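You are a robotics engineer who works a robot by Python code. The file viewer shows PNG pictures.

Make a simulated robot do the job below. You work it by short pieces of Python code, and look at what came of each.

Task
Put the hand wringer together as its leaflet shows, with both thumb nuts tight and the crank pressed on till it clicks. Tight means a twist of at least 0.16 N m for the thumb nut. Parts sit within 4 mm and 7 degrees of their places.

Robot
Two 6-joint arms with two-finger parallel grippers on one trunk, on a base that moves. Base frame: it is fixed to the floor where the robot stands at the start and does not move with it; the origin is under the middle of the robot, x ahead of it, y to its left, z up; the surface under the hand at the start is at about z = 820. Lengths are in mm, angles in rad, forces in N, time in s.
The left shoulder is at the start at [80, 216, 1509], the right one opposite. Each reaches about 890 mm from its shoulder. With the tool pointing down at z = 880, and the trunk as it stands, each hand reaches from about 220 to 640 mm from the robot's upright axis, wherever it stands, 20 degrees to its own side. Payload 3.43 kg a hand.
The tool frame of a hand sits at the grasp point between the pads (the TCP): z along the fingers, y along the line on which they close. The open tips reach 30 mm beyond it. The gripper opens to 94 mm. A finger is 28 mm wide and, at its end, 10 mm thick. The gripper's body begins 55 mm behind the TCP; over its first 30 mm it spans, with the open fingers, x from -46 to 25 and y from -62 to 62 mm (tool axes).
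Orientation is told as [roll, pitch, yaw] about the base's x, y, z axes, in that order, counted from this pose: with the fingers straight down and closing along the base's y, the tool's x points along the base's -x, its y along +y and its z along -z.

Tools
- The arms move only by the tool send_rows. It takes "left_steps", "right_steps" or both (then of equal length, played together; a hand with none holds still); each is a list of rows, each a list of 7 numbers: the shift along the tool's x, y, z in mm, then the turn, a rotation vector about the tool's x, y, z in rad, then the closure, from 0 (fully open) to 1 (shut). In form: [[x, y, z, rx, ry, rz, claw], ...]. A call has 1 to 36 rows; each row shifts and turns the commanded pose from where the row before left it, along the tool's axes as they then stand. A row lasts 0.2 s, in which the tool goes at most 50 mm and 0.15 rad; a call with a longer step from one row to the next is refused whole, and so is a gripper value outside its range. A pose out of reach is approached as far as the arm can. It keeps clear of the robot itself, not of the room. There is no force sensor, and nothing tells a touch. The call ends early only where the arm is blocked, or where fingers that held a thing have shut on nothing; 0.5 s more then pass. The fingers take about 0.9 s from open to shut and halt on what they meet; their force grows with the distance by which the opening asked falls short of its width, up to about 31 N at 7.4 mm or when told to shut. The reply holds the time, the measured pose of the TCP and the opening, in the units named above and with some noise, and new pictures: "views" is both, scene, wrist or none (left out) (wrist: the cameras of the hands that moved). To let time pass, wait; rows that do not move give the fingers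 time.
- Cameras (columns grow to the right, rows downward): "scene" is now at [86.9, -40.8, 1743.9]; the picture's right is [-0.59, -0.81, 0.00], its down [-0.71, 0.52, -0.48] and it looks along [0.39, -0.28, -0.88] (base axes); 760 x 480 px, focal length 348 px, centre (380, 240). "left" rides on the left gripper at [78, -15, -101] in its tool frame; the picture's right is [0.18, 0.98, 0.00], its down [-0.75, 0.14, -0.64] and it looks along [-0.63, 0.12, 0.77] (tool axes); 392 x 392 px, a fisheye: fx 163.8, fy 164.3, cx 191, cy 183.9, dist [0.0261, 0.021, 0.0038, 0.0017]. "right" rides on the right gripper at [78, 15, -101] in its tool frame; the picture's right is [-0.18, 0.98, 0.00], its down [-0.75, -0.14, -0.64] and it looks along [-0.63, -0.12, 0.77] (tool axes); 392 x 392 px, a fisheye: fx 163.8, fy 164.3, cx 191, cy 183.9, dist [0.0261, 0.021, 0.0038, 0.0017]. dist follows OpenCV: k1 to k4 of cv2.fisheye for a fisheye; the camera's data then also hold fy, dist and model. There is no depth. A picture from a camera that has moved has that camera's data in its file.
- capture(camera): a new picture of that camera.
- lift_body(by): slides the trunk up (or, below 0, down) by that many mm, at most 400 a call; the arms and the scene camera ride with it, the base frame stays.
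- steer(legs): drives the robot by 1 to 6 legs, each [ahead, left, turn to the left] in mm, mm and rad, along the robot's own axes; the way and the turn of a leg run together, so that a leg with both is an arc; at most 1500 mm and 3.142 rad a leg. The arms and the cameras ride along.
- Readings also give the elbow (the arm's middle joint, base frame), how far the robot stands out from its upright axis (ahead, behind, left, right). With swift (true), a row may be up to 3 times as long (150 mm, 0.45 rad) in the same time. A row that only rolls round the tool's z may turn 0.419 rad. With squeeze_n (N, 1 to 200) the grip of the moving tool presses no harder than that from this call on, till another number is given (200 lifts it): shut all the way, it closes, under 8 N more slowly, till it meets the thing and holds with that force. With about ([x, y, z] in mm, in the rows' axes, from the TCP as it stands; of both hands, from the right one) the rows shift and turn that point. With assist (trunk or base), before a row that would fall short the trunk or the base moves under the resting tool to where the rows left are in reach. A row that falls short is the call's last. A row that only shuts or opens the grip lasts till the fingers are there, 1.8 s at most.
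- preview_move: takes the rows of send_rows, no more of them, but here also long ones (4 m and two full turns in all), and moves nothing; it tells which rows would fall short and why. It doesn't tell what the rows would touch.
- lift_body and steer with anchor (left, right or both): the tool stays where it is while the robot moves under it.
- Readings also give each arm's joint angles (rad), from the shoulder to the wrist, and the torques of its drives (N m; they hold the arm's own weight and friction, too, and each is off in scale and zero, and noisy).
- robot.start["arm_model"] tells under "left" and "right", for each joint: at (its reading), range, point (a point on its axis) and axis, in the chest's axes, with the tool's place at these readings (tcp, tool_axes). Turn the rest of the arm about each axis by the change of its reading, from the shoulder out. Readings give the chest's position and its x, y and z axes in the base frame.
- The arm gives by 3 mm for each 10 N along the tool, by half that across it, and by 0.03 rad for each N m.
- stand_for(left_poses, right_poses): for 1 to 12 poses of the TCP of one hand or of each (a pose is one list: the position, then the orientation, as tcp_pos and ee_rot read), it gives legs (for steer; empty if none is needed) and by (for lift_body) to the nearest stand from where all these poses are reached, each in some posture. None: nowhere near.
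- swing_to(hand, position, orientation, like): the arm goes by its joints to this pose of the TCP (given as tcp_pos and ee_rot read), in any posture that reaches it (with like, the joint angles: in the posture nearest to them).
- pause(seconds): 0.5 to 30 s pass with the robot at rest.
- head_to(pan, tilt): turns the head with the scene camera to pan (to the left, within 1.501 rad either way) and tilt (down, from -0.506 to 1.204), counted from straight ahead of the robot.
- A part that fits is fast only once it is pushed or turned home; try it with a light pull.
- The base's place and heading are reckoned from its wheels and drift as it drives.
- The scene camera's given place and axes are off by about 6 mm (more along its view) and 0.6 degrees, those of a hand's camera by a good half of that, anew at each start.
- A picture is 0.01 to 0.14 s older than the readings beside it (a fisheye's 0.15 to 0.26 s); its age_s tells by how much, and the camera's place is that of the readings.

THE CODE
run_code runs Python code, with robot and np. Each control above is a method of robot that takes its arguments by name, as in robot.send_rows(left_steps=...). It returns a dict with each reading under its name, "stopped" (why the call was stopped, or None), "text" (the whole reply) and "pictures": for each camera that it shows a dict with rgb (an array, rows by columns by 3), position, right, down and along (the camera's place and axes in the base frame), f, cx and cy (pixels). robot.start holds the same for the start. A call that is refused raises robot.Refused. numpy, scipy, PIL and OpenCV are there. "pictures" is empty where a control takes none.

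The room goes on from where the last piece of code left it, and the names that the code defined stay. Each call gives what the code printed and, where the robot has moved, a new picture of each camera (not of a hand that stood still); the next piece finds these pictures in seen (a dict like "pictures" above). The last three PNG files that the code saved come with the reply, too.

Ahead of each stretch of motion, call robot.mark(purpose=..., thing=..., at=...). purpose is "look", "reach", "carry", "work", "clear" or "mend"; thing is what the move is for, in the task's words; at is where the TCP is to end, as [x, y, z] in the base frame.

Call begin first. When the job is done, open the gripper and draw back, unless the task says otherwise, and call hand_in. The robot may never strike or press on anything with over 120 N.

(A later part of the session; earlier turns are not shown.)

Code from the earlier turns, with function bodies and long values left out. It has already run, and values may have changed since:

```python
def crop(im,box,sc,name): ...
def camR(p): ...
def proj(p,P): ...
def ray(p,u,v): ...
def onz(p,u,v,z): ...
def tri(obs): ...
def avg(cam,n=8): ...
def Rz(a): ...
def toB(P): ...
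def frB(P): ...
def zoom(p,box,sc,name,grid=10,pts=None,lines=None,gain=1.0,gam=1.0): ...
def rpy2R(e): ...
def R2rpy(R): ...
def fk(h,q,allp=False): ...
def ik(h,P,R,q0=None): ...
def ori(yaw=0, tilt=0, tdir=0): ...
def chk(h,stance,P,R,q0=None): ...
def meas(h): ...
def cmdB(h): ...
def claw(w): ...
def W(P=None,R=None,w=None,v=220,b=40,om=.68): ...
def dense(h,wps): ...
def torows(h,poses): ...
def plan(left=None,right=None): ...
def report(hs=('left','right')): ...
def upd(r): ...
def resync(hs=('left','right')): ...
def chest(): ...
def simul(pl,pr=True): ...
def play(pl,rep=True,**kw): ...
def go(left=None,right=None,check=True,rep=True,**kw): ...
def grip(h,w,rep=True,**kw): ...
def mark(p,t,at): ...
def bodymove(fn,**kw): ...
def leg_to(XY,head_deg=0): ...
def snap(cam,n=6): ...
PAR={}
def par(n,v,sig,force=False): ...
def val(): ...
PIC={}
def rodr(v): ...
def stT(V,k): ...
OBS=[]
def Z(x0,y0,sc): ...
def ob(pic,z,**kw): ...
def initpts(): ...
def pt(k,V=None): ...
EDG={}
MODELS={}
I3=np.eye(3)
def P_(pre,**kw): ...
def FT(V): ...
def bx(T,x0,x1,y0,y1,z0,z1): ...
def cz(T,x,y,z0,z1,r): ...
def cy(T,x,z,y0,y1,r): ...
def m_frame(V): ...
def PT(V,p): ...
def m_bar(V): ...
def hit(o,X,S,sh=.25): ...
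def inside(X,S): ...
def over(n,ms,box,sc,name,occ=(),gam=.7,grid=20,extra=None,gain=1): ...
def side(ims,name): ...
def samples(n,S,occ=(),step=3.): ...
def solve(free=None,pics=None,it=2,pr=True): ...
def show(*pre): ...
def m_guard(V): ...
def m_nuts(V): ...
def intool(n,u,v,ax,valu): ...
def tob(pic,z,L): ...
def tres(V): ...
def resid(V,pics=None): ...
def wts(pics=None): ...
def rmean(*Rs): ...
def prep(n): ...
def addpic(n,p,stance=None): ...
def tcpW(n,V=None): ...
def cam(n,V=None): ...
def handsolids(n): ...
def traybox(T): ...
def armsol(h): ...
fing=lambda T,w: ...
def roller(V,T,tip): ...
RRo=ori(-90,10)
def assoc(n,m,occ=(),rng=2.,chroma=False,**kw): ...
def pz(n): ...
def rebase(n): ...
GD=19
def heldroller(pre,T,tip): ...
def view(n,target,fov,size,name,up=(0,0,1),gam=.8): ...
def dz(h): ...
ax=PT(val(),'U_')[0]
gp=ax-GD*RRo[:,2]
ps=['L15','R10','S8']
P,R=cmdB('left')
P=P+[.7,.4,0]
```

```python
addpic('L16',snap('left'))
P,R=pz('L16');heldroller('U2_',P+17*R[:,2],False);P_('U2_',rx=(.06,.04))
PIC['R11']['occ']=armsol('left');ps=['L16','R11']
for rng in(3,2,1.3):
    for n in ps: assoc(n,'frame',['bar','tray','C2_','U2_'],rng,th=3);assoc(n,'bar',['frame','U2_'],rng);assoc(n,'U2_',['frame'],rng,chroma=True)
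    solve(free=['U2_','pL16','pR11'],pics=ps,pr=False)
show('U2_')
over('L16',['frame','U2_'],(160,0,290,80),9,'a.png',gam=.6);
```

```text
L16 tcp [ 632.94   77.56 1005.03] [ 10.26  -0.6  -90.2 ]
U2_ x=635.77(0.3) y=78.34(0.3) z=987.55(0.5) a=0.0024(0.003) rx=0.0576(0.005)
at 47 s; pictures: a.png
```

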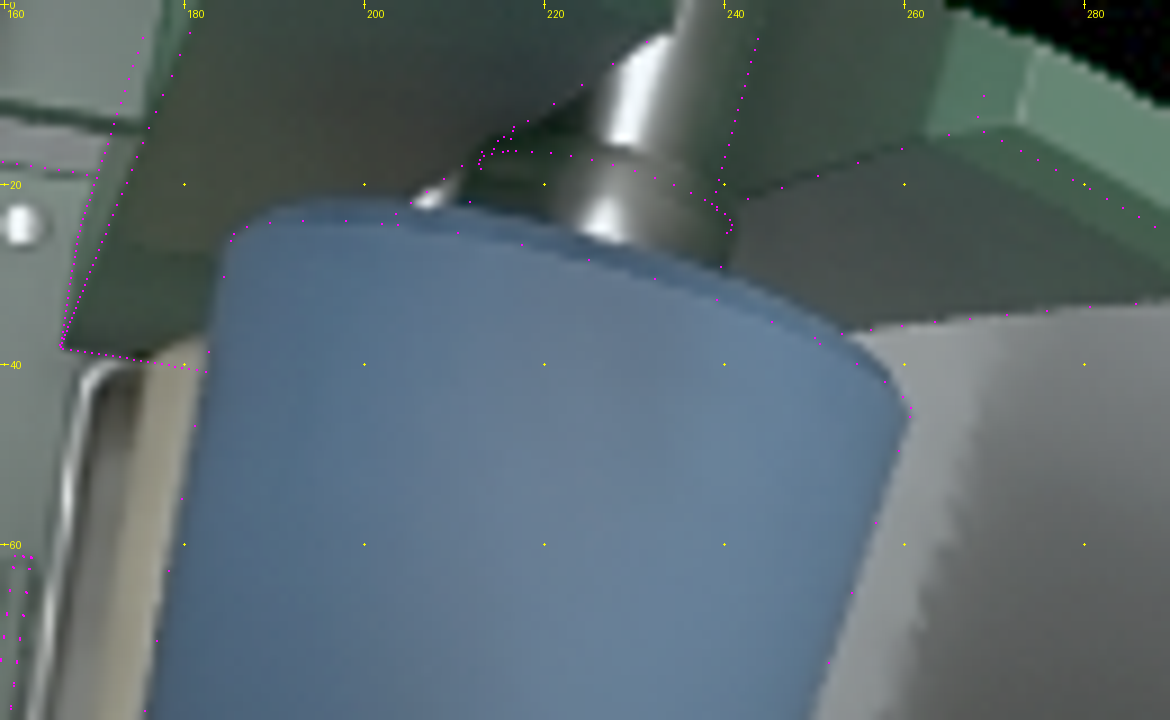

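```python
P,R=cmdB('left');a0=P+17*R[:,2];R2_=rodr([-.05,0,0])@R
go(left=[W(a0-17*R2_[:,2],R2_,om=.12)])
z=Z(295,50,14);c=cam('L10')
for nm,xy in[('botA',(137,272)),('botB',(157,512))]: print(nm,onz(c,*z(*xy),820.3))
for zz in(842,846,850):
    print(zz,[onz(c,*z(*xy),zz)[:2] for xy in[(362,308),(588,226),(368,600),(590,515),(365,350),(433,325),(433,535),(532,290)]])
side([zoom(PIC['S4'],(305,240,335,270),14,None),zoom(PIC['S4'],(252,195,287,252),14,None),zoom(PIC['L0'],(66,130,101,175),14,None)],'a.png')
side([zoom(PIC['R1'],(50,62,80,92),14,None),zoom(PIC['R3'],(212,155,242,185),14,None),zoom(PIC['R0'],(220,175,250,205),14,None)],'b.png')
```

```text
left B [ 632.9   79.1 1000. ] rpy [  9.7  -3.  -90.2] err [0.  0.7 1.4] [ 0.1   0.15 -0.1 ] open 47.4 
   q [-0.56, 0.592, 0.0, 1.131, -0.047, -1.55, -1.009] tau [-2.16, 20.53, 1.25, 7.87, 0.32, 0.14, 0.13]
botA [632.683 336.685 820.3  ]
botB [648.191 314.729 820.3  ]
842 [array([642.421, 340.446]), array([670.993, 361.793]), array([660.553, 314.813]), array([691.052, 336.262]), array([645.119, 337.   ]), array([653.48 , 343.177]), array([666.425, 324.504]), array([666.248, 352.483])]
846 [array([637.842, 339.315]), array([665.78 , 360.188]), array([655.571, 314.25 ]), array([685.395, 335.224]), array([640.48 , 335.946]), array([648.655, 341.986]), array([661.313, 323.726]), array([661.14 , 351.085])]
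850 [array([633.263, 338.184]), array([660.567, 358.584]), array([650.59 , 313.687]), array([679.737, 334.186]), array([635.841, 334.891]), array([643.831, 340.794]), array([656.202, 322.948]), array([656.033, 349.687])]
at 48 s; pictures: scene, left, a.png, b.png
```

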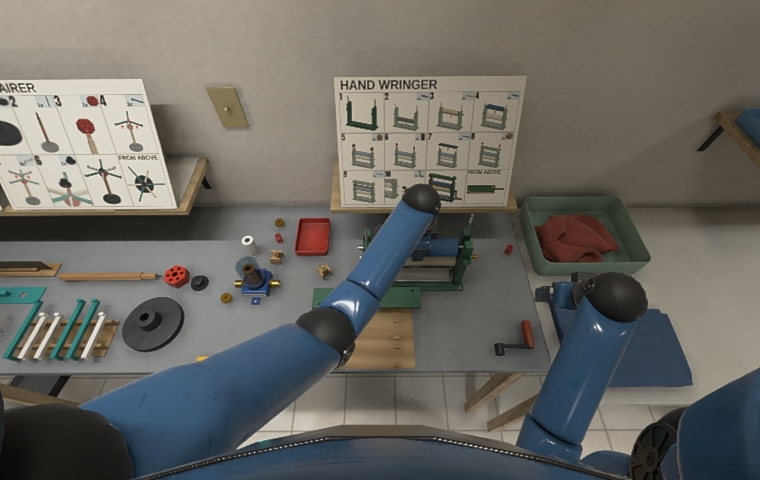

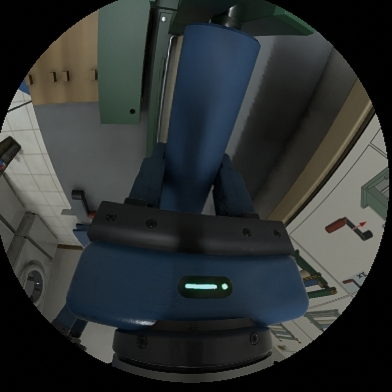

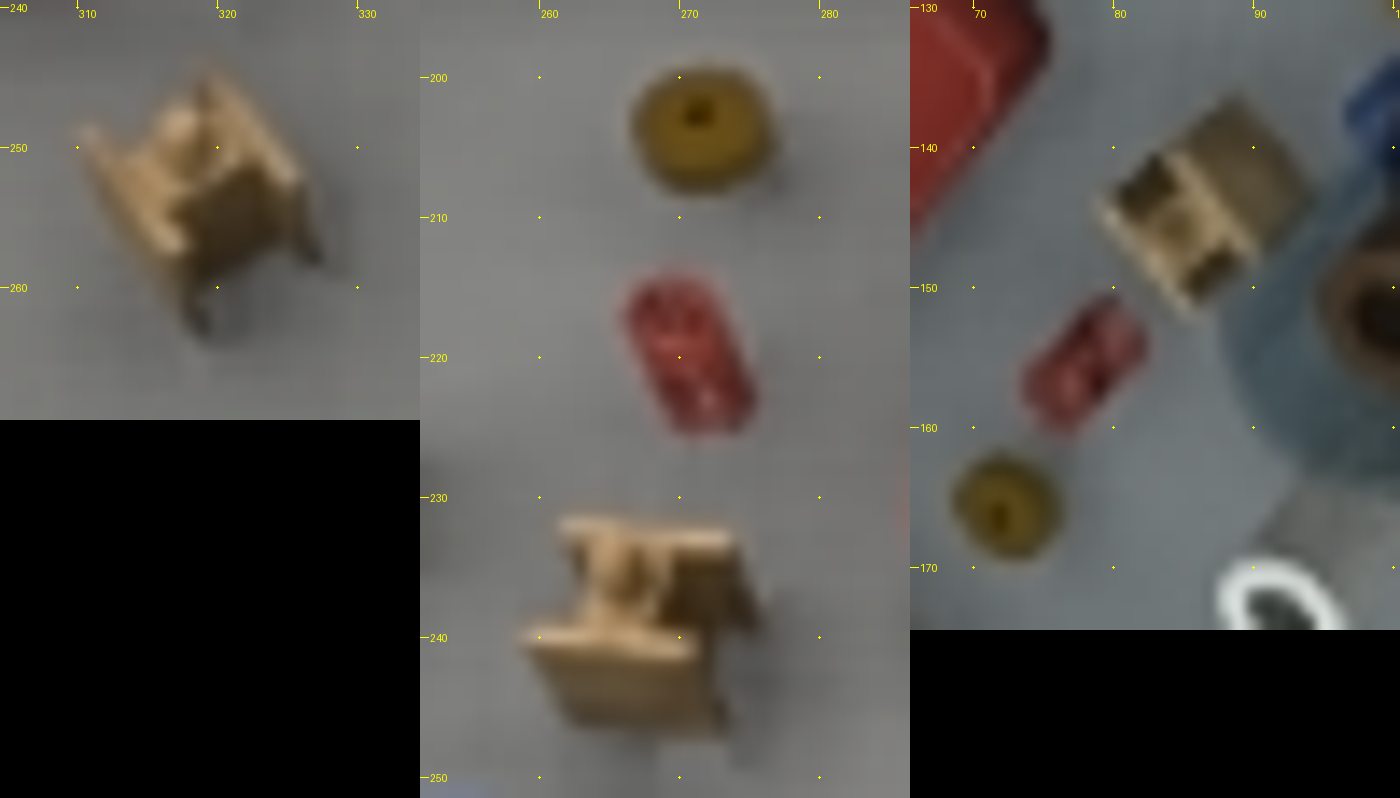

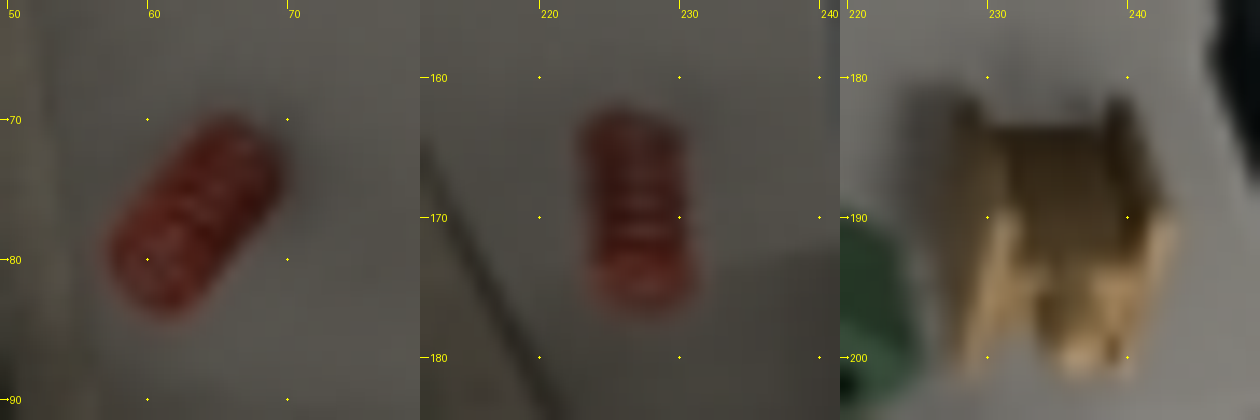

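```python
P_('K_',fl=(17,1.5),ow=(15,1.5),ft=(4,1),ww=(7,1),h=(32,3),pr=(5.5,1),ph=(10,3))
def block(V,T):
    g=lambda k:V['K_'+k];i=g('ow')-g('ft')
    return [bx(T,-g('fl'),g('fl'),s_*i,s_*g('ow'),0,g('h')) for s_ in(1,-1)]+[bx(T,-g('ww'),g('ww'),-i,i,0,g('h')),cz(T,0,0,g('h'),g('h')+g('ph'),g('pr'))]
def onT(V,p): return np.array([V[p+'x'],V[p+'y'],V['T_z']]),rodr([0,0,V.get(p+'a',0)])
c=cam('S4');k1=onz(c,266,236.6,852);s1=onz(c,269.2,217.4,855);s2=onz(cam('R1'),61.3,80,855);print(k1,s1,s2)
P_('K2_',x=(655,3),y=(336,3),a=(.63,.1));P_('K1_',x=(k1[0],3),y=(k1[1],3),a=(1.47,.1))
P_('SP_',r=(9,1.5),h=(35,4));P_('S1_',x=(s1[0],3),y=(s1[1],3));P_('S2_',x=(s2[0],3),y=(s2[1],3))
for k in['K1_','K2_']: MODELS[k]=(lambda k:lambda V:block(V,onT(V,k)))(k)
for k in['S1_','S2_']: MODELS[k]=(lambda k:lambda V:[cz(onT(V,k),0,0,0,V['SP_h'],V['SP_r'])])(k)
L_={'K2_':['L10','S4','R0','R1','L0','S0'],'K1_':['S4','L0','S0','R1','S5'],'S1_':['S4','L0','L2','S0'],'S2_':['R1','R2','R3','S4']}
for rng in(2,1.3,1):
    for m,ns in L_.items():
        for n in ns: assoc(n,m,[],rng,step=1.5,chroma=m[0]=='S',th=5)
    solve(free=['K_','K1_','K2_','SP_','S1_','S2_'],pics=list({n for ns in L_.values() for n in ns}),pr=False)
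show('K_','K1_','K2_','SP_','S1_','S2_')
side([over('L10',['K2_'],(295,50,350,105),12,None),over('S4',['K1_','S1_','nuts'],(252,195,287,252),12,None),over('R1',['S2_'],(50,62,80,92),12,None)],'a.png')
# shelf corners
z=Z(300,215,6)
print(tri([(cam('S2'),*z(192,24)),(cam('R1'),*Z(0,0,3)(753,592))]))
print(tri([(cam('S2'),*z(1277,14)),(cam('R1'),*Z(0,0,3)(107,449)),(cam('R2'),*Z(170,0,6)(446,1158))]))
```

```text
[697.959 483.51  852.   ] [762.635 485.416 855.   ] [ 715.799 -215.153  855.   ]
K_ fl=17.01(0.3) ow=14.33(0.2) ft=3.63(0.3) ww=7.27(0.3) h=34.09(0.4) pr=5.00(0.3) ph=11.42(0.7)
K1_ x=698.69(0.5) y=482.09(0.3) a=1.48(0.03)
K2_ x=650.43(0.3) y=335.13(0.2) a=0.63(0.01)
SP_ r=8.28(0.2) h=31.58(0.7)
S1_ x=767.70(0.7) y=486.53(0.4)
S2_ x=719.90(0.7) y=-218.84(0.4)
(array([ 719.405,  297.825, 1035.518]), [array([ 0.2, -0.3]), array([ 0.3, -0.2])])
(array([ 719.982, -182.004, 1035.158]), [array([0. , 0.2]), array([ 0.8, -1. ]), array([-0.2,  1. ])])
at 48 s; pictures: a.png
```

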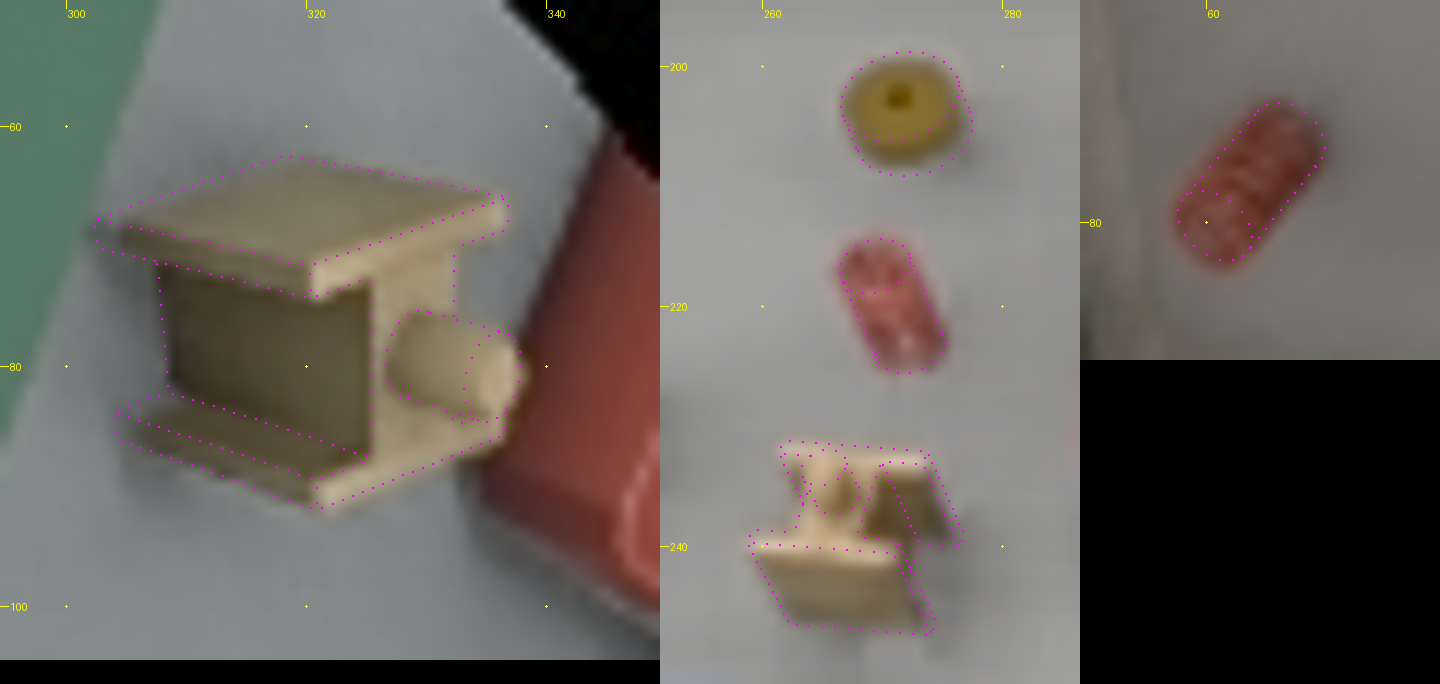

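```python
def oriT(yaw,tilt): return ori(yaw,tilt,yaw)
RK=oriT(36,5);kp=np.array([650.4,335.1,848.4])-24*RK[:,2]
mark('clear','upper (blue) roller',[622,79,1059])
grip('left',58,rep=False)
P=cmdB('left')[0]
mark('reach','bearing block',kp)
go(left=[W(P-60*RRo[:,2],RRo,v=150,b=15),W([520,150,1040],ori(-50,8),b=50),W([560,325,985],oriT(0,5),b=50),W(kp+[0,0,45],RK,w=44)])
addpic('L17',snap('left'));addpic('S9',snap('scene'));addpic('R12',snap('right'))
PIC['S9']['occ']=PIC['R12']['occ']=armsol('left')
for rng in(3,2,1.3):
    assoc('L17','K2_',[],rng,step=2);assoc('L17','bar',[],rng);assoc('L17','frame',['bar','tray','C2_'],rng,th=3)
    solve(free=['pL17','K_','K2_'],pics=['L17']+L_['K2_'],pr=False)
pz('L17');show('K_','K2_')
side([over('L17',['K2_'],(160,100,230,180),10,None),over('R12',['frame','C2_',roller(val(),(np.array([636.4,78.6,982]),I3),False)],(265,110,392,200),7,None)],'a.png')
```

```text
left B [647.  334.5 916.7] rpy [ 0.2 -4.9 36.2] err [-1.7  0.6 -0.6] [0.06 0.21 0.26] open 45.6 
   q [-0.119, 0.445, 0.0, 1.122, -0.061, -1.51, 0.754] tau [-2.36, 18.54, 1.3, 8.45, 0.17, -0.08, 0.1]
L17 tcp [648.47 331.89 917.64] [ 0.17 -4.89 36.17]
K_ fl=16.91(0.3) ow=14.52(0.1) ft=3.80(0.2) ww=7.02(0.3) h=34.45(0.3) pr=5.05(0.2) ph=10.75(0.7)
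K2_ x=649.86(0.2) y=334.95(0.2) a=0.62(0.007)
at 53 s; pictures: scene, left, a.png
```

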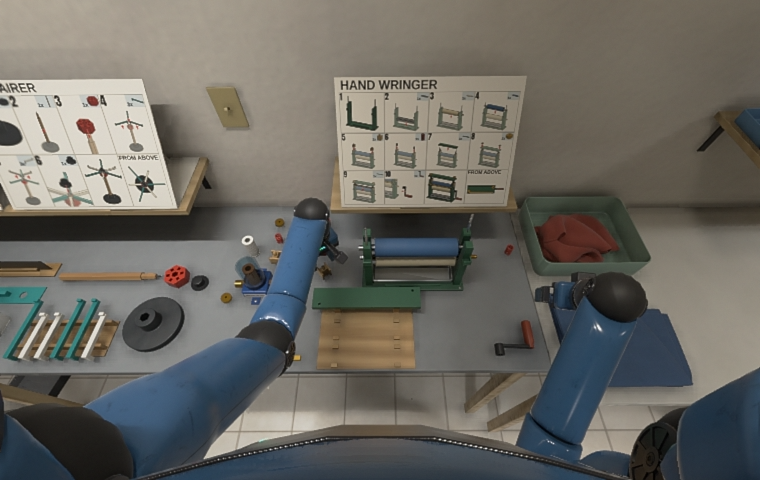

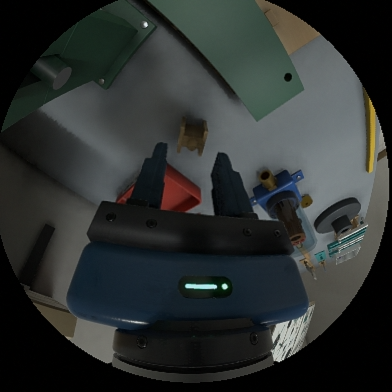

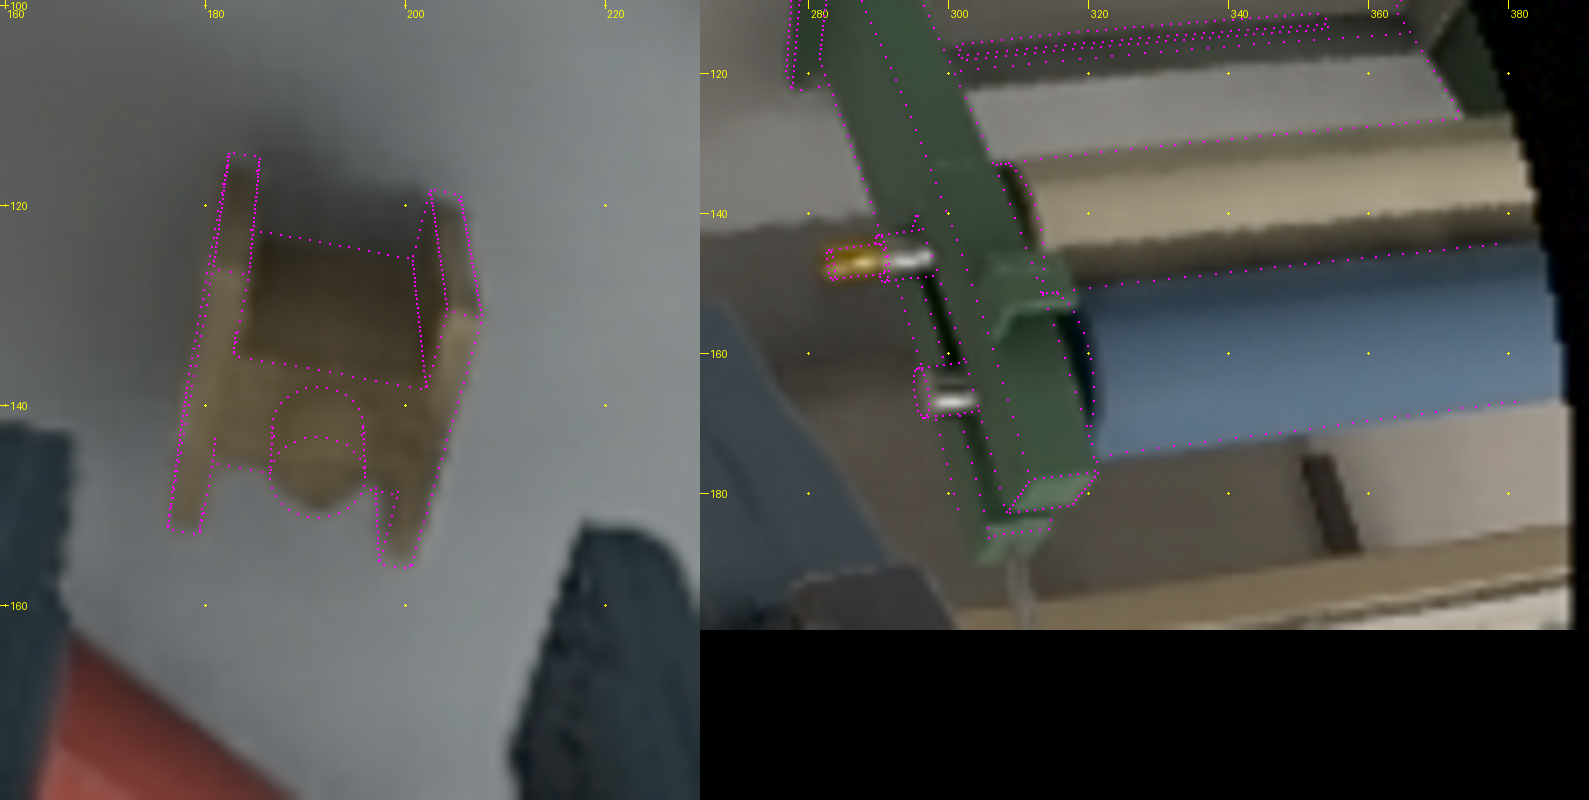

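```python
import time;t0=time.time()
for k in list(EDG):
    if k[1] in('U2_','U1_','C1_') or k[0] in('R7','R8','R10','R11','S6','S8','L16','L13'): del EDG[k]
def fullsolve(extra=()):
    used={k[0] for k in EDG}|{o[0] for o in OBS}
    solve(free=['scene','left','right','st','F_','T_','B_','C_','U_','C2_','Ro_','K','SP_','S1_','S2_','G_','N_','H_','X']+[f'p{n}_' for n in used]+list(extra))
fullsolve();print(time.time()-t0)
show('left','right','F_','T_','K2_','H_');pz('L17');print(PIC['L17']['T'][0])
for n in PIC:
    if n[0]=='L': print(n,np.round([PAR[f'p{n}_t{i}'][0] for i in range(3)],1),np.round(PIC[n]['T'][0]-PIC[n]['tcp'][0],1))
print(tres(val()).reshape(-1,2).T*.4)
z=Z(160,100,10)
for xy in[(72,431),(583,521)]: print(intool('L17',*z(*xy),2,30))
```

```text
n 7293 med 0.31 rms 0.65
4.400692462921143
left _t0=-0.63(0.3) _r0=0.0009(0.002) _t1=0.13(0.5) _r1=0.0063(0.002) _t2=-4.42(0.6) _r2=0.0033(0.001) _f=0.0012(0.001) _cx=-0.27(0.3) _cy=-0.21(0.4)
right _t0=-0.61(0.5) _r0=-0.0071(0.002) _t1=-0.71(0.6) _r1=0.0004(0.002) _t2=-5.08(0.7) _r2=0.0034(0.001) _f=0.0009(0.002) _cx=-0.40(0.4) _cy=-0.23(0.4)
F_ x=635.46(0.3) y=79.24(0.3) a=-0.0006(0.001) bx=44.19(0.1) by=144.05(0.2) bz=8.59(0.3) py=124.72(0.1) pt=9.57(0.05) pd=29.70(0.07) sw=7.97(0.1) zs=106.97(0.5) zt=202.43(0.4) sx=18.93(0.1) zst=269.81(0.6) rx=30.57(0.1) rl=79.75(0.3) rh=5.69(0.2) rw=1.35(0.09) sr=2.47(0.09)
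T_ z=821.50(0.7)
K2_ x=649.03(0.4) y=335.51(0.4) a=0.62(0.007)
H_ xs=21.22(1) ya=41.45(0.8) yb=22.71(0.5) za=-62.61(1) zb=-62.61(1) fx=13.46(0.4) fg=0.59(0.4) fz=29.96(0.5)
L17 tcp [647.61 333.33 917.38] [ 0.23 -4.88 36.17]
[646.928 333.89  916.829]
L0 [-0.3 -0.1  0.1] [-1.2  0.1  0.2]
L2 [ 0.3 -0.3 -0.1] [-0.  -0.8 -0.1]
L3 [0.3 0.4 0.2] [-0.9  0.1  0. ]
L4 [ 0.2  0.3 -0.3] [-0.7 -0.2  0.4]
L5 [ 0.5 -0.2  0. ] [-0.6 -1.2  0.8]
L6 [ 0.6  0.3 -0.3] [-0.4 -0.1 -0.3]
L7 [-0.   0.1 -0.2] [-0.3  0.2  0.7]
L8 [0. 0. 0.] [-0.7 -0.6  0.3]
L9 [-0.8  1.1 -0.3] [-0.4 -0.8  1. ]
L10 [-0.2 -1.8  0.4] [-0.1  0.1  0.1]
L11 [0. 0. 0.] [-0.5 -0.7  0.1]
L12 [-0.2  0.  -0.2] [-0.8 -0.   0.2]
L13 [-0.5  0.3  0.5] [-0.6 -0.8 -0.2]
L14 [0.2 0.2 0.3] [-0.5 -0.7 -0.3]
L15 [-0.2 -0.2 -0. ] [-0.9 -1.  -0.2]
L16 [-0.7  0.1  0. ] [ 0.  -0.9  0. ]
L17 [ 0.7 -0.6  0.5] [-0.1 -0.6  0.1]
[[-0.012 -0.051  0.074  0.109  0.339  1.481 -0.019 -0.067 -0.016  0.117  0.079 -0.168 -1.608]
 [-0.135 -0.097  0.268  0.11   0.075  0.226 -1.254 -0.041  0.061 -0.03  -0.063 -0.075 -0.034]]
[ 13.586 -24.355  30.   ]
[13.091 23.651 30.   ]
at 53 s; pictures: none, as the robot has not moved
```

```python
rebase('L17');V=val();show('K_')
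ka=np.degrees(V['K2_a']);RK=oriT(ka,5);TZ=V['T_z']
kb=np.array([V['K2_x'],V['K2_y'],TZ]);kp=kb+[0,0,28]-24*RK[:,2]
go(left=[W(kp,RK,v=90)])
grip('left',0,squeeze_n=20)
addpic('L18',snap('left'))
RK0=oriT(0,5);FTw=FT(V);pl_=FTw[0]+FTw[1]@[0,V['F_py'],V['F_zt']]
tp=pl_+[0,0,28+6]-24*RK0[:,2]
mark('carry','bearing block',tp-[0,0,40])
go(left=[W(kp+[-3,-3,70],v=160,b=30),W(tp+[9,70,6],RK0,b=35),W(tp+[9,0,4],v=90,b=3),W(tp+[2,0,0],v=40)])
addpic('L19',snap('left'))
over('L19',['frame',block(V,(pl_+[2,0,6],I3))],(130,70,260,200),8,'a.png');
```

```text
K_ fl=16.88(0.3) ow=14.55(0.1) ft=3.84(0.2) ww=7.17(0.2) h=33.72(0.4) pr=5.05(0.2) ph=10.91(0.7)
left B [648.5 335.  874.1] rpy [ 0.1 -5.2 35.6] err [1.2 0.7 0.7] [ 0.17 -0.14 -0.17] open 45.6 
   q [-0.117, 0.473, 0.0, 0.937, -0.063, -1.344, 0.752] tau [-2.35, 18.23, 1.65, 8.39, 0.19, -0.29, 0.2]
left B [647.9 334.9 874.3] rpy [ 0.2 -5.2 35.6] err [0.5 0.6 0.9] [ 0.26 -0.07 -0.16] open 28.8 
   q [-0.117, 0.473, 0.0, 0.937, -0.063, -1.346, 0.752] tau [-2.49, 18.02, 1.17, 6.54, 0.18, 0.05, 0.22]
left B [ 636.1  204.4 1081.9] rpy [ 0.1 -5.2 -0.3] err [0.6 0.5 0.1] [ 0.06 -0.21 -0.25] open 28.8 
   q [-0.351, 0.536, 0.0, 1.499, -0.035, -1.946, 0.333] tau [-2.47, 19.0, 1.57, 7.52, 0.17, -0.26, 0.25]
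at 59 s; pictures: scene, left, a.png
```

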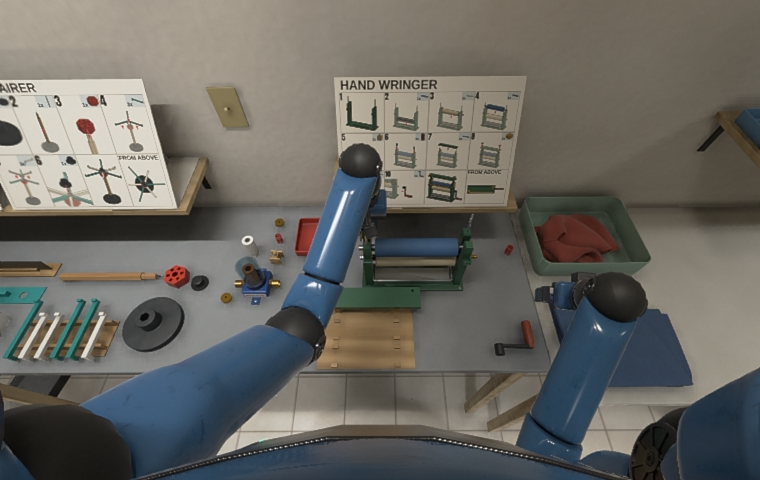

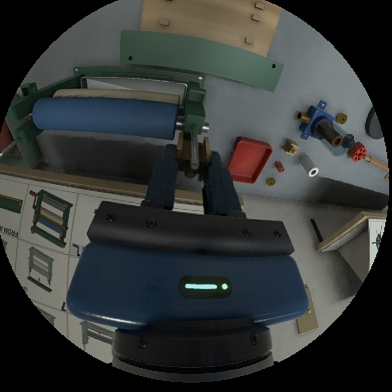

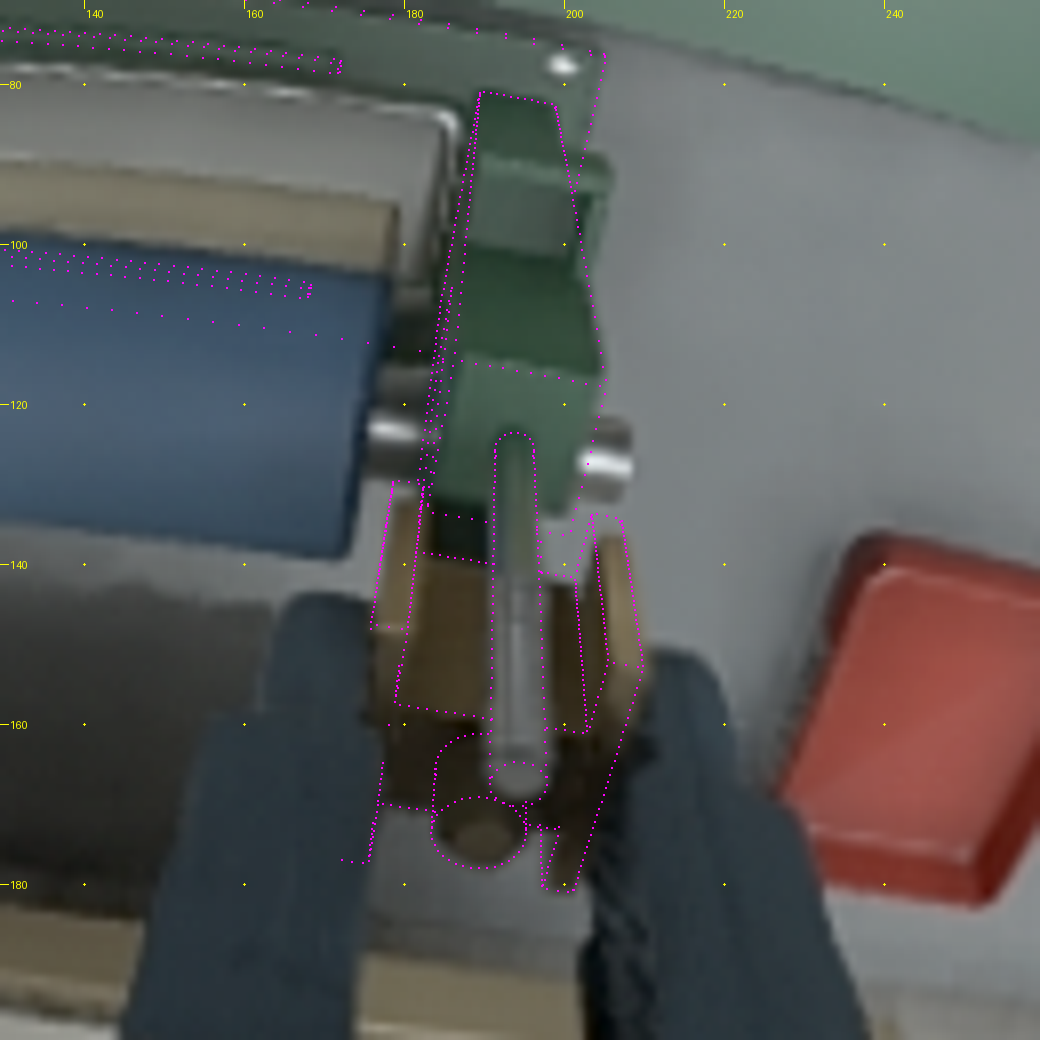

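```python
P_('F_',ch=(3,1),ci=(1,.7),cs=(2.5,1));P_('K_',fz=(4,1.5))
def m_frame(V):
    T=FT(V);g=lambda k:V['F_'+k];S=[bx(T,-g('bx'),g('bx'),-g('by'),g('by'),0,g('bz'))];E=[];zt=g('zt')
    for s_ in(1,-1):
        y0,y1=s_*g('py')-g('pt'),s_*g('py')+g('pt')
        S+=[bx(T,-g('pd'),-g('sw'),y0,y1,g('bz'),zt-g('ch')),bx(T,g('sw'),g('pd'),y0,y1,g('bz'),zt-g('ch')),bx(T,-g('sw'),g('sw'),y0,y1,g('bz'),g('zs')),
            cz(T,-s_*g('sx'),s_*g('py'),zt,g('zst'),g('sr')),bx(T,s_*g('rx')-g('rw'),s_*g('rx')+g('rw'),-g('rl'),g('rl'),g('bz'),g('bz')+g('rh'))]
        E+=[bx(T,q*g('pd'),q*(g('sw')+g('cs')),y0+g('ci'),y1-g('ci'),zt-.02,zt) for q in(1,-1)]
    return S+E
MODELS['frame']=m_frame
def block(V,T):
    g=lambda k:V['K_'+k];i=g('ow')-g('ft')
    return [bx(T,-g('fl'),g('fl'),s_*i,s_*g('ow'),g('fz'),g('h')) for s_ in(1,-1)]+[bx(T,-g('ww'),g('ww'),-i,i,0,g('h')),cz(T,0,0,g('h'),g('h')+g('ph'),g('pr'))]
MODELS['rollers']=lambda V:roller(V,(FT(V)[0]+[0,0,V['F_zs']+7],FT(V)[1]),True)+roller(V,(FT(V)[0]+[0,0,V['F_zs']+7+2*V['Ro_r']],FT(V)[1]),False)
def held(pre,fn,T,a=0,sig=1.5,sa=.012):
    P_(pre,x=(T[0],sig),y=(T[1],sig),z=(T[2],sig),a=(a,sa),rx=(0,sa),ry=(0,sa));MODELS[pre]=lambda V:fn(V,PT(V,pre))
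held('KA_',block,pl_+[2.3,0,5.5])
for rng in(2,1.3):
    for n in L_['K2_']+['L17','L18']: assoc(n,'K2_',[],rng,step=1.5)
    for n in['L18','L19']: assoc(n,'bar',[],rng);assoc(n,'frame',['bar','tray','rollers','KA_'],rng,th=3,step=2)
    assoc('L12','frame',['bar','tray','C1_'],rng,th=3,step=2.);assoc('L15','frame',['bar','tray','U1_','C2_'],rng,th=3,step=2.)
    for n in['R1','R2','S2']: assoc(n,'frame',['bar'],rng,th=3)
    assoc('L19','KA_',['frame'],rng,step=1.5,th=3)
    fullsolve()
show('left','F_','T_','K_','K2_','KA_');P18,R18=pz('L18');P19,R19=pz('L19')
V=val();print('block by grasp',P19+R19@R18.T@(onT(V,'K2_')[0]-P18),'slot',FT(V)[0]+FT(V)[1]@[0,V['F_py'],V['F_zt']])
over('L19',['frame','KA_'],(160,100,225,190),11,'a.png',occ=['rollers']);
```

```text
n 8735 med 0.31 rms 0.73
n 8659 med 0.3 rms 0.64
left _t0=-0.74(0.3) _r0=0.0005(0.002) _t1=0.07(0.5) _r1=0.0047(0.002) _t2=-4.64(0.6) _r2=0.0034(0.001) _f=0.0012(0.001) _cx=-0.58(0.3) _cy=-0.15(0.3)
F_ x=635.40(0.3) y=79.46(0.3) a=0.0006(0.001) bx=44.17(0.1) by=144.14(0.2) bz=8.87(0.3) py=124.65(0.1) pt=9.64(0.05) pd=29.62(0.07) sw=7.88(0.1) zs=107.32(0.5) zt=202.81(0.4) sx=18.89(0.1) zst=269.97(0.5) rx=30.57(0.1) rl=79.56(0.4) rh=5.68(0.2) rw=1.35(0.09) sr=2.64(0.07) ch=0.44(0.3) ci=1.18(0.2) cs=2.44(0.2)
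T_ z=821.20(0.7)
K_ fl=16.80(0.2) ow=14.66(0.08) ft=3.96(0.1) ww=6.91(0.2) h=34.19(0.3) pr=5.33(0.1) ph=9.33(0.3) fz=3.76(0.5)
K2_ x=648.83(0.3) y=335.52(0.3) a=0.62(0.005)
KA_ x=638.57(0.6) y=204.53(0.3) z=1030.20(0.9) a=-0.0063(0.007) rx=-0.0033(0.006) ry=-0.0036(0.009)
L18 tcp [646.93 334.46 873.76] [ 0.05 -5.2  35.64]
L19 tcp [ 636.17  204.96 1083.08] [ 0.05 -5.29 -0.36]
block by grasp [ 638.426  204.709 1030.532] slot [ 635.32   204.11  1024.015]
at 59 s; pictures: a.png
```

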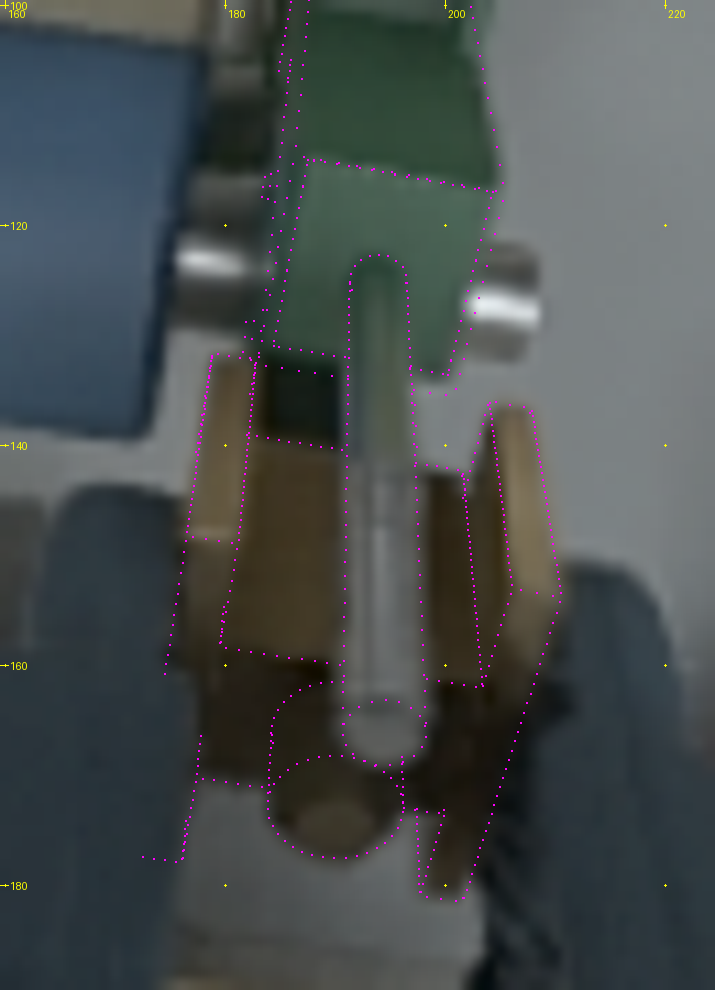

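```python
rebase('L19');P,R=cmdB('left');P=P+[-3.1,-.5,0];R=rodr([0,0,.006])@R
go(left=[W(P+[0,0,-3],R,v=25,b=1),W(P+[0,0,-17],v=40)])
if dz('left')<2.5:
    go(left=[W(P+[0,0,-41.5],v=50)])
addpic('L20',snap('left'))
over('L20',['frame',block(val(),(np.array([635.3,204.1,989.4]),I3))],(140,100,245,210),8,'a.png',occ=['rollers']);
```

```text
left B [ 633.8  204.5 1065.3] rpy [-0.1 -5.4  0.1] err [ 0.7  0.  -0.8] [-0.17 -0.09  0.09] open 28.8 
   q [-0.354, 0.515, 0.0, 1.478, -0.035, -1.902, 0.347] tau [-2.77, 18.53, 1.14, 7.5, 0.25, -0.46, 0.18]
left B [ 633.7  204.3 1043.2] rpy [-0.1 -5.6  0.3] err [ 0.7 -0.2  1.6] [-0.11 -0.32  0.27] open 28.8 
   q [-0.354, 0.496, 0.0, 1.438, -0.037, -1.84, 0.349] tau [-2.95, 13.86, 1.58, 5.95, 0.65, -1.07, 0.05]
at 61 s; pictures: scene, left, a.png
```

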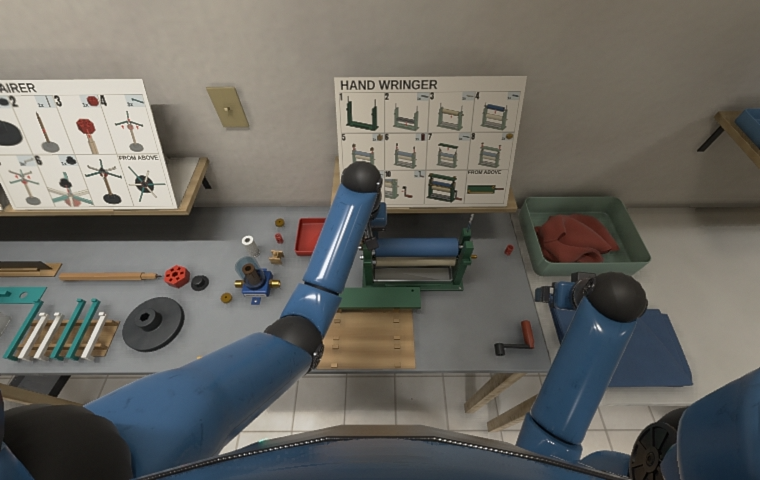

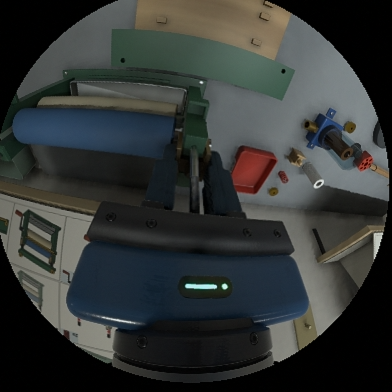

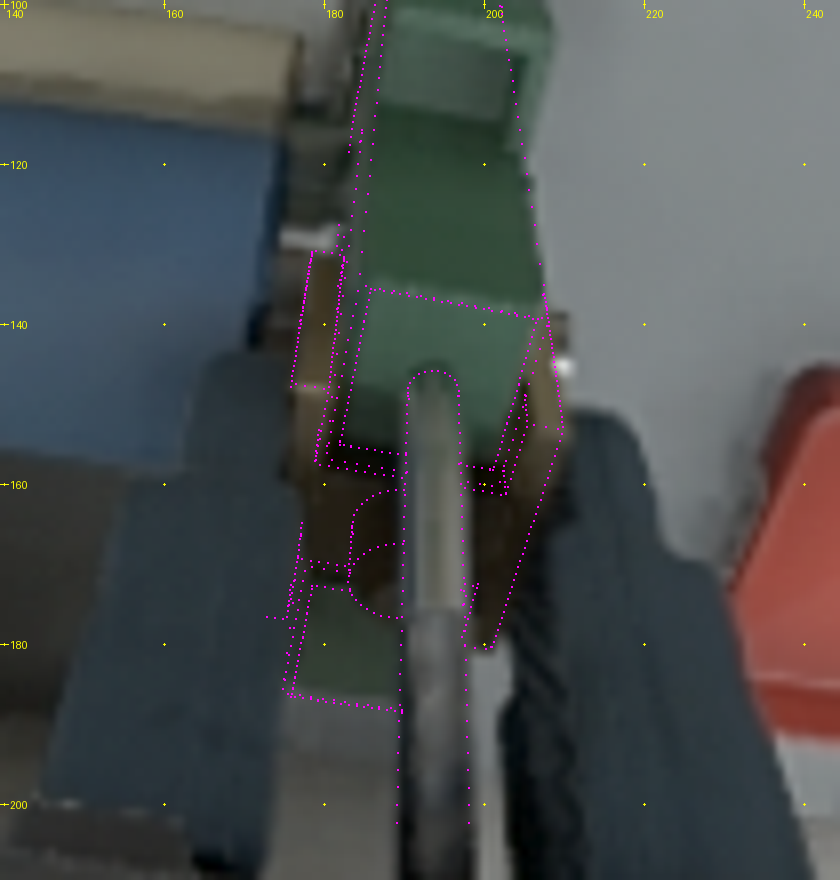

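```python
for n in['L19','L20']:
    assoc(n,'bar',[],1.5);assoc(n,'frame',['bar','tray','rollers'],1.5,th=3,step=2) if n=='L20' else 0
    for m in['K1_','S1_','nuts']: assoc(n,m,[],1.3,step=1.5,chroma=m!='K1_')
solve(free=['K1_','S1_','pL20_'],pr=False);show('K1_','S1_')
V=val();ka=np.degrees(V['K1_a']);RK=oriT(ka,15);TZ=V['T_z']
kp=np.array([V['K1_x'],V['K1_y'],TZ+28])-22*RK[:,2]
mark('clear','bearing block',[642,204,1078])
grip('left',40,rep=False)
P=cmdB('left')[0]
mark('reach','second bearing block',kp)
go(left=[W(P+[3,0,22],v=90,b=6),W(P+[10,0,36],v=90,b=5),W(P+[10,75,34],b=25,v=150),W([668,400,1010],oriT(50,10),b=50),W(kp+[0,0,45+37],RK)])
bodymove(robot.lift_body,by=-37)
addpic('L21',snap('left'))
for rng in(3,2,1.3):
    assoc('L21','K1_',[],rng,step=2);assoc('L21','S1_',[],rng,step=2,chroma=True);assoc('L21','nuts',[],rng,chroma=True,only=[1])
    solve(free=['pL21_','K1_','S1_','SP_','N_'],pr=False)
pz('L21');show('K1_','S1_','SP_','N_')
over('L21',['K1_','S1_','nuts'],(70,90,320,210),6,'a.png');
```

```text
K1_ x=696.52(0.3) y=482.18(0.3) a=1.47(0.02)
S1_ x=766.84(0.4) y=486.96(0.3)
left B [694.  477.  950.4] rpy [  0.4 -14.9  84.7] err [-2.   0.5 -2.1] [-0.07  0.4   0.41] open 39.6 
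   q [0.075, 0.639, 0.0, 0.88, -0.26, -1.484, 1.424] tau [-2.25, 21.0, 1.77, 7.89, -0.01, -0.35, 0.15]
chest [  50.6  168.4 1433.8] head -0.37
L21 tcp [694.57 476.87 913.  ] [  0.23 -14.94  84.55]
K1_ x=696.19(0.2) y=482.22(0.2) a=1.46(0.009)
S1_ x=767.10(0.3) y=486.99(0.3)
SP_ r=8.57(0.1) h=30.97(0.5)
N_ x1=569.07(0.3) y1=604.68(0.2) x2=835.36(0.5) y2=497.97(0.4) r=14.47(0.1) h=13.25(0.4)
at 67 s; pictures: scene, right, left, a.png
```

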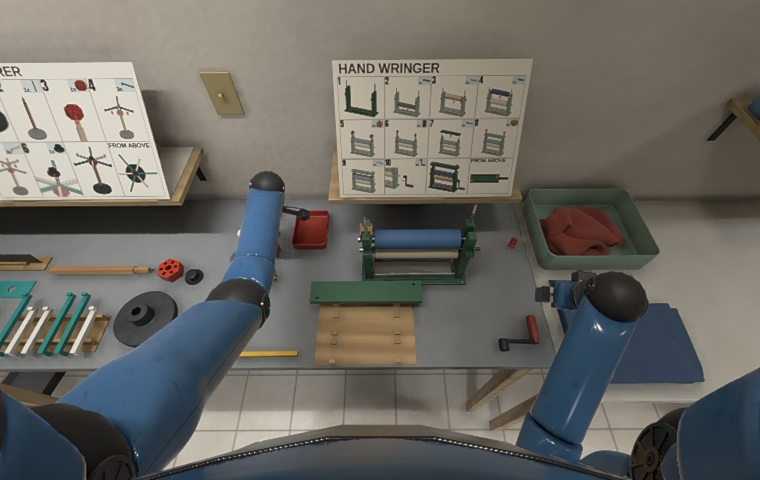

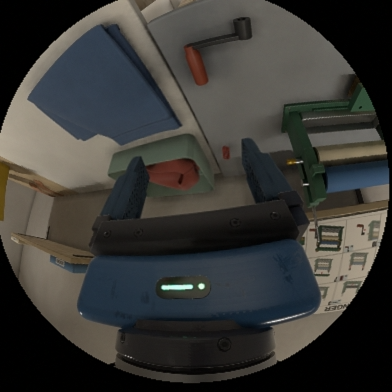

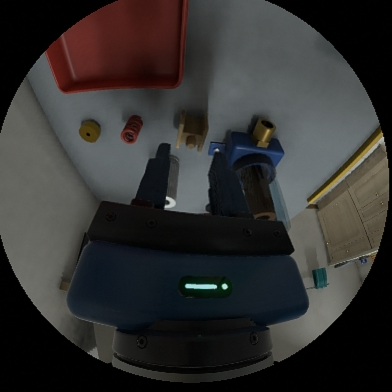

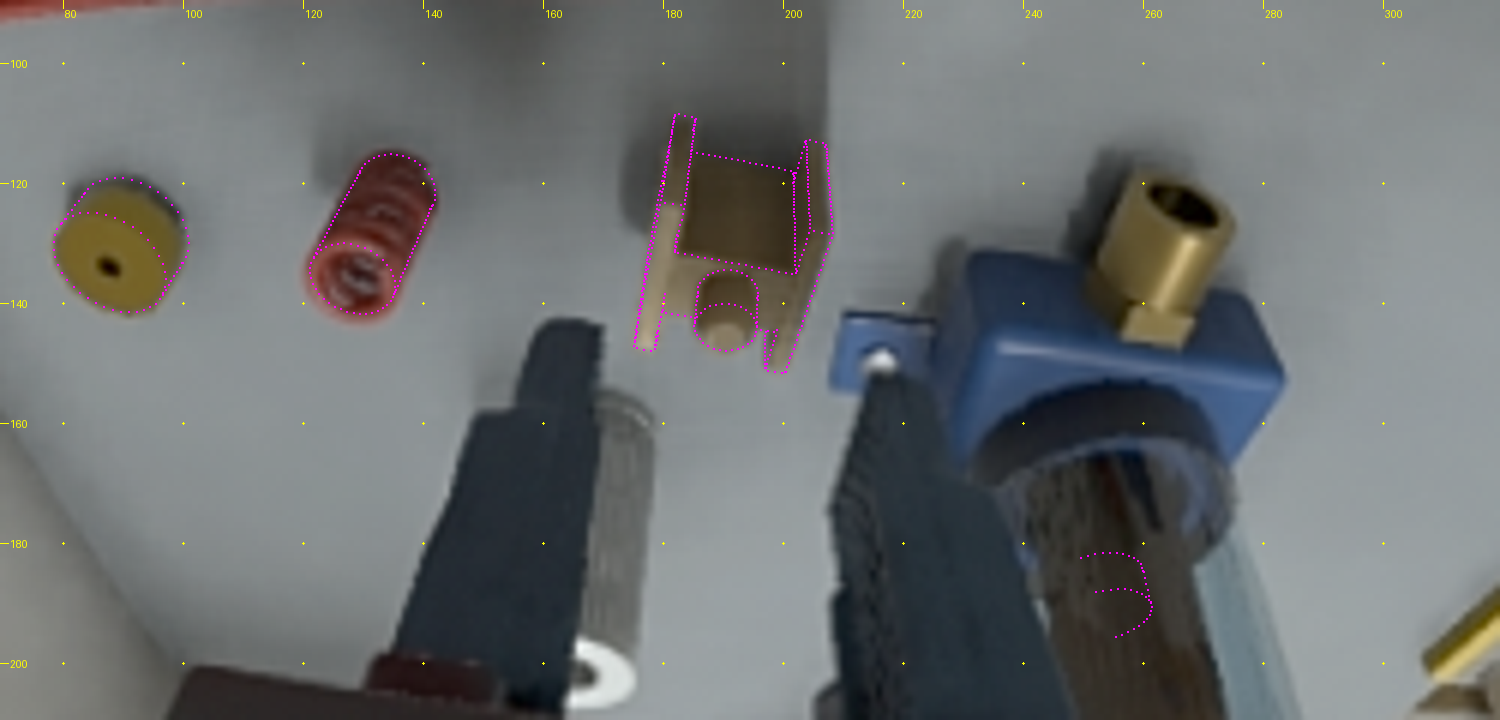

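```python
rebase('L21');V=val();ka=np.degrees(V['K1_a']);RK=oriT(ka,15)
kp=np.array([V['K1_x'],V['K1_y'],TZ+28])-22*RK[:,2]
go(left=[W(kp,RK,v=90)])
grip('left',0,squeeze_n=20)
addpic('L22',snap('left'))
RK0=oriT(0,15);FTw=FT(V);pr_=FTw[0]+FTw[1]@[0,-V['F_py'],V['F_zt']];pl_=FTw[0]+FTw[1]@[0,V['F_py'],V['F_zt']]
tp=pr_+[0,0,28+7]-22*RK0[:,2]
mark('carry','second bearing block',tp-[0,0,40])
go(left=[W(kp+[0,-6,110],v=180,b=50),W([660,330,1090],oriT(25,15),b=60),W([652,200,1098],RK0,b=60),W(tp+[-9,60,6],b=30),W(tp+[-9,0,3],v=90,b=3),W(tp+[-3,0,0],v=40)])
addpic('L23',snap('left'));addpic('R13',snap('right'));PIC['R13']['occ']=armsol('left')
P22,R22=tcpW('L22');P23,R23=tcpW('L23');kb=P23+R23@R22.T@(onT(V,'K1_')[0]-P22)
held('KB_',block,kb)
for rng in(3,2,1.3):
    assoc('L22','K1_',[],rng,step=1.5);assoc('L22','S1_',[],rng,step=2,chroma=True)
    assoc('L23','bar',[],rng);assoc('L23','frame',['bar','tray','rollers','KB_'],rng,th=3,step=2);assoc('L23','KB_',['frame'],rng,step=1.5,th=3)
    solve(free=['KB_','pL23_','pL22_'],pics=['L22','L23'],pr=False)
show('KB_');P22,R22=pz('L22');P23,R23=pz('L23');print(P23+R23@R22.T@(onT(V,'K1_')[0]-P22),pr_)
over('L23',['frame','KB_'],(160,90,225,200),9,'a.png',occ=['rollers']);
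```

```text
left B [696.6 477.3 870.7] rpy [  0.  -15.   83.9] err [1.1 0.7 0.2] [-0.05  0.01  0.37] open 39.6 
   q [0.075, 0.695, 0.0, 0.642, -0.269, -1.299, 1.457] tau [-2.0, 21.51, 1.84, 8.47, 0.05, -0.31, 0.18]
left B [696.2 477.2 870.5] rpy [  0.  -15.1  83.4] err [0.6 0.6 0. ] [ 0.07 -0.01 -0.14] open 28.6 
   q [0.075, 0.689, 0.0, 0.651, -0.267, -1.299, 1.449] tau [-2.64, 20.62, 1.64, 8.02, -0.1, -0.31, 0.17]
left B [ 628.5  -45.2 1081.9] rpy [  0.1 -15.    0.2] err [ 1.8 -0.   1.6] [ 0.06 -0.01  0.22] open 28.6 
   q [-0.766, 0.876, 0.0, 0.969, -0.183, -1.655, 0.74] tau [-2.38, 24.57, 1.76, 8.6, 0.02, -0.17, 0.14]
KB_ x=632.50(0.5) y=-45.21(0.3) z=1032.86(0.6) a=0.0039(0.007) rx=-0.0022(0.006) ry=-0.0028(0.009)
L22 tcp [695.23 477.05 870.67] [  0.01 -15.01  83.4 ]
L23 tcp [ 627.79  -44.75 1081.53] [  0.26 -14.96   0.26]
[ 633.     -44.872 1032.058] [ 635.472  -45.194 1024.015]
at 74 s; pictures: scene, left, a.png
```

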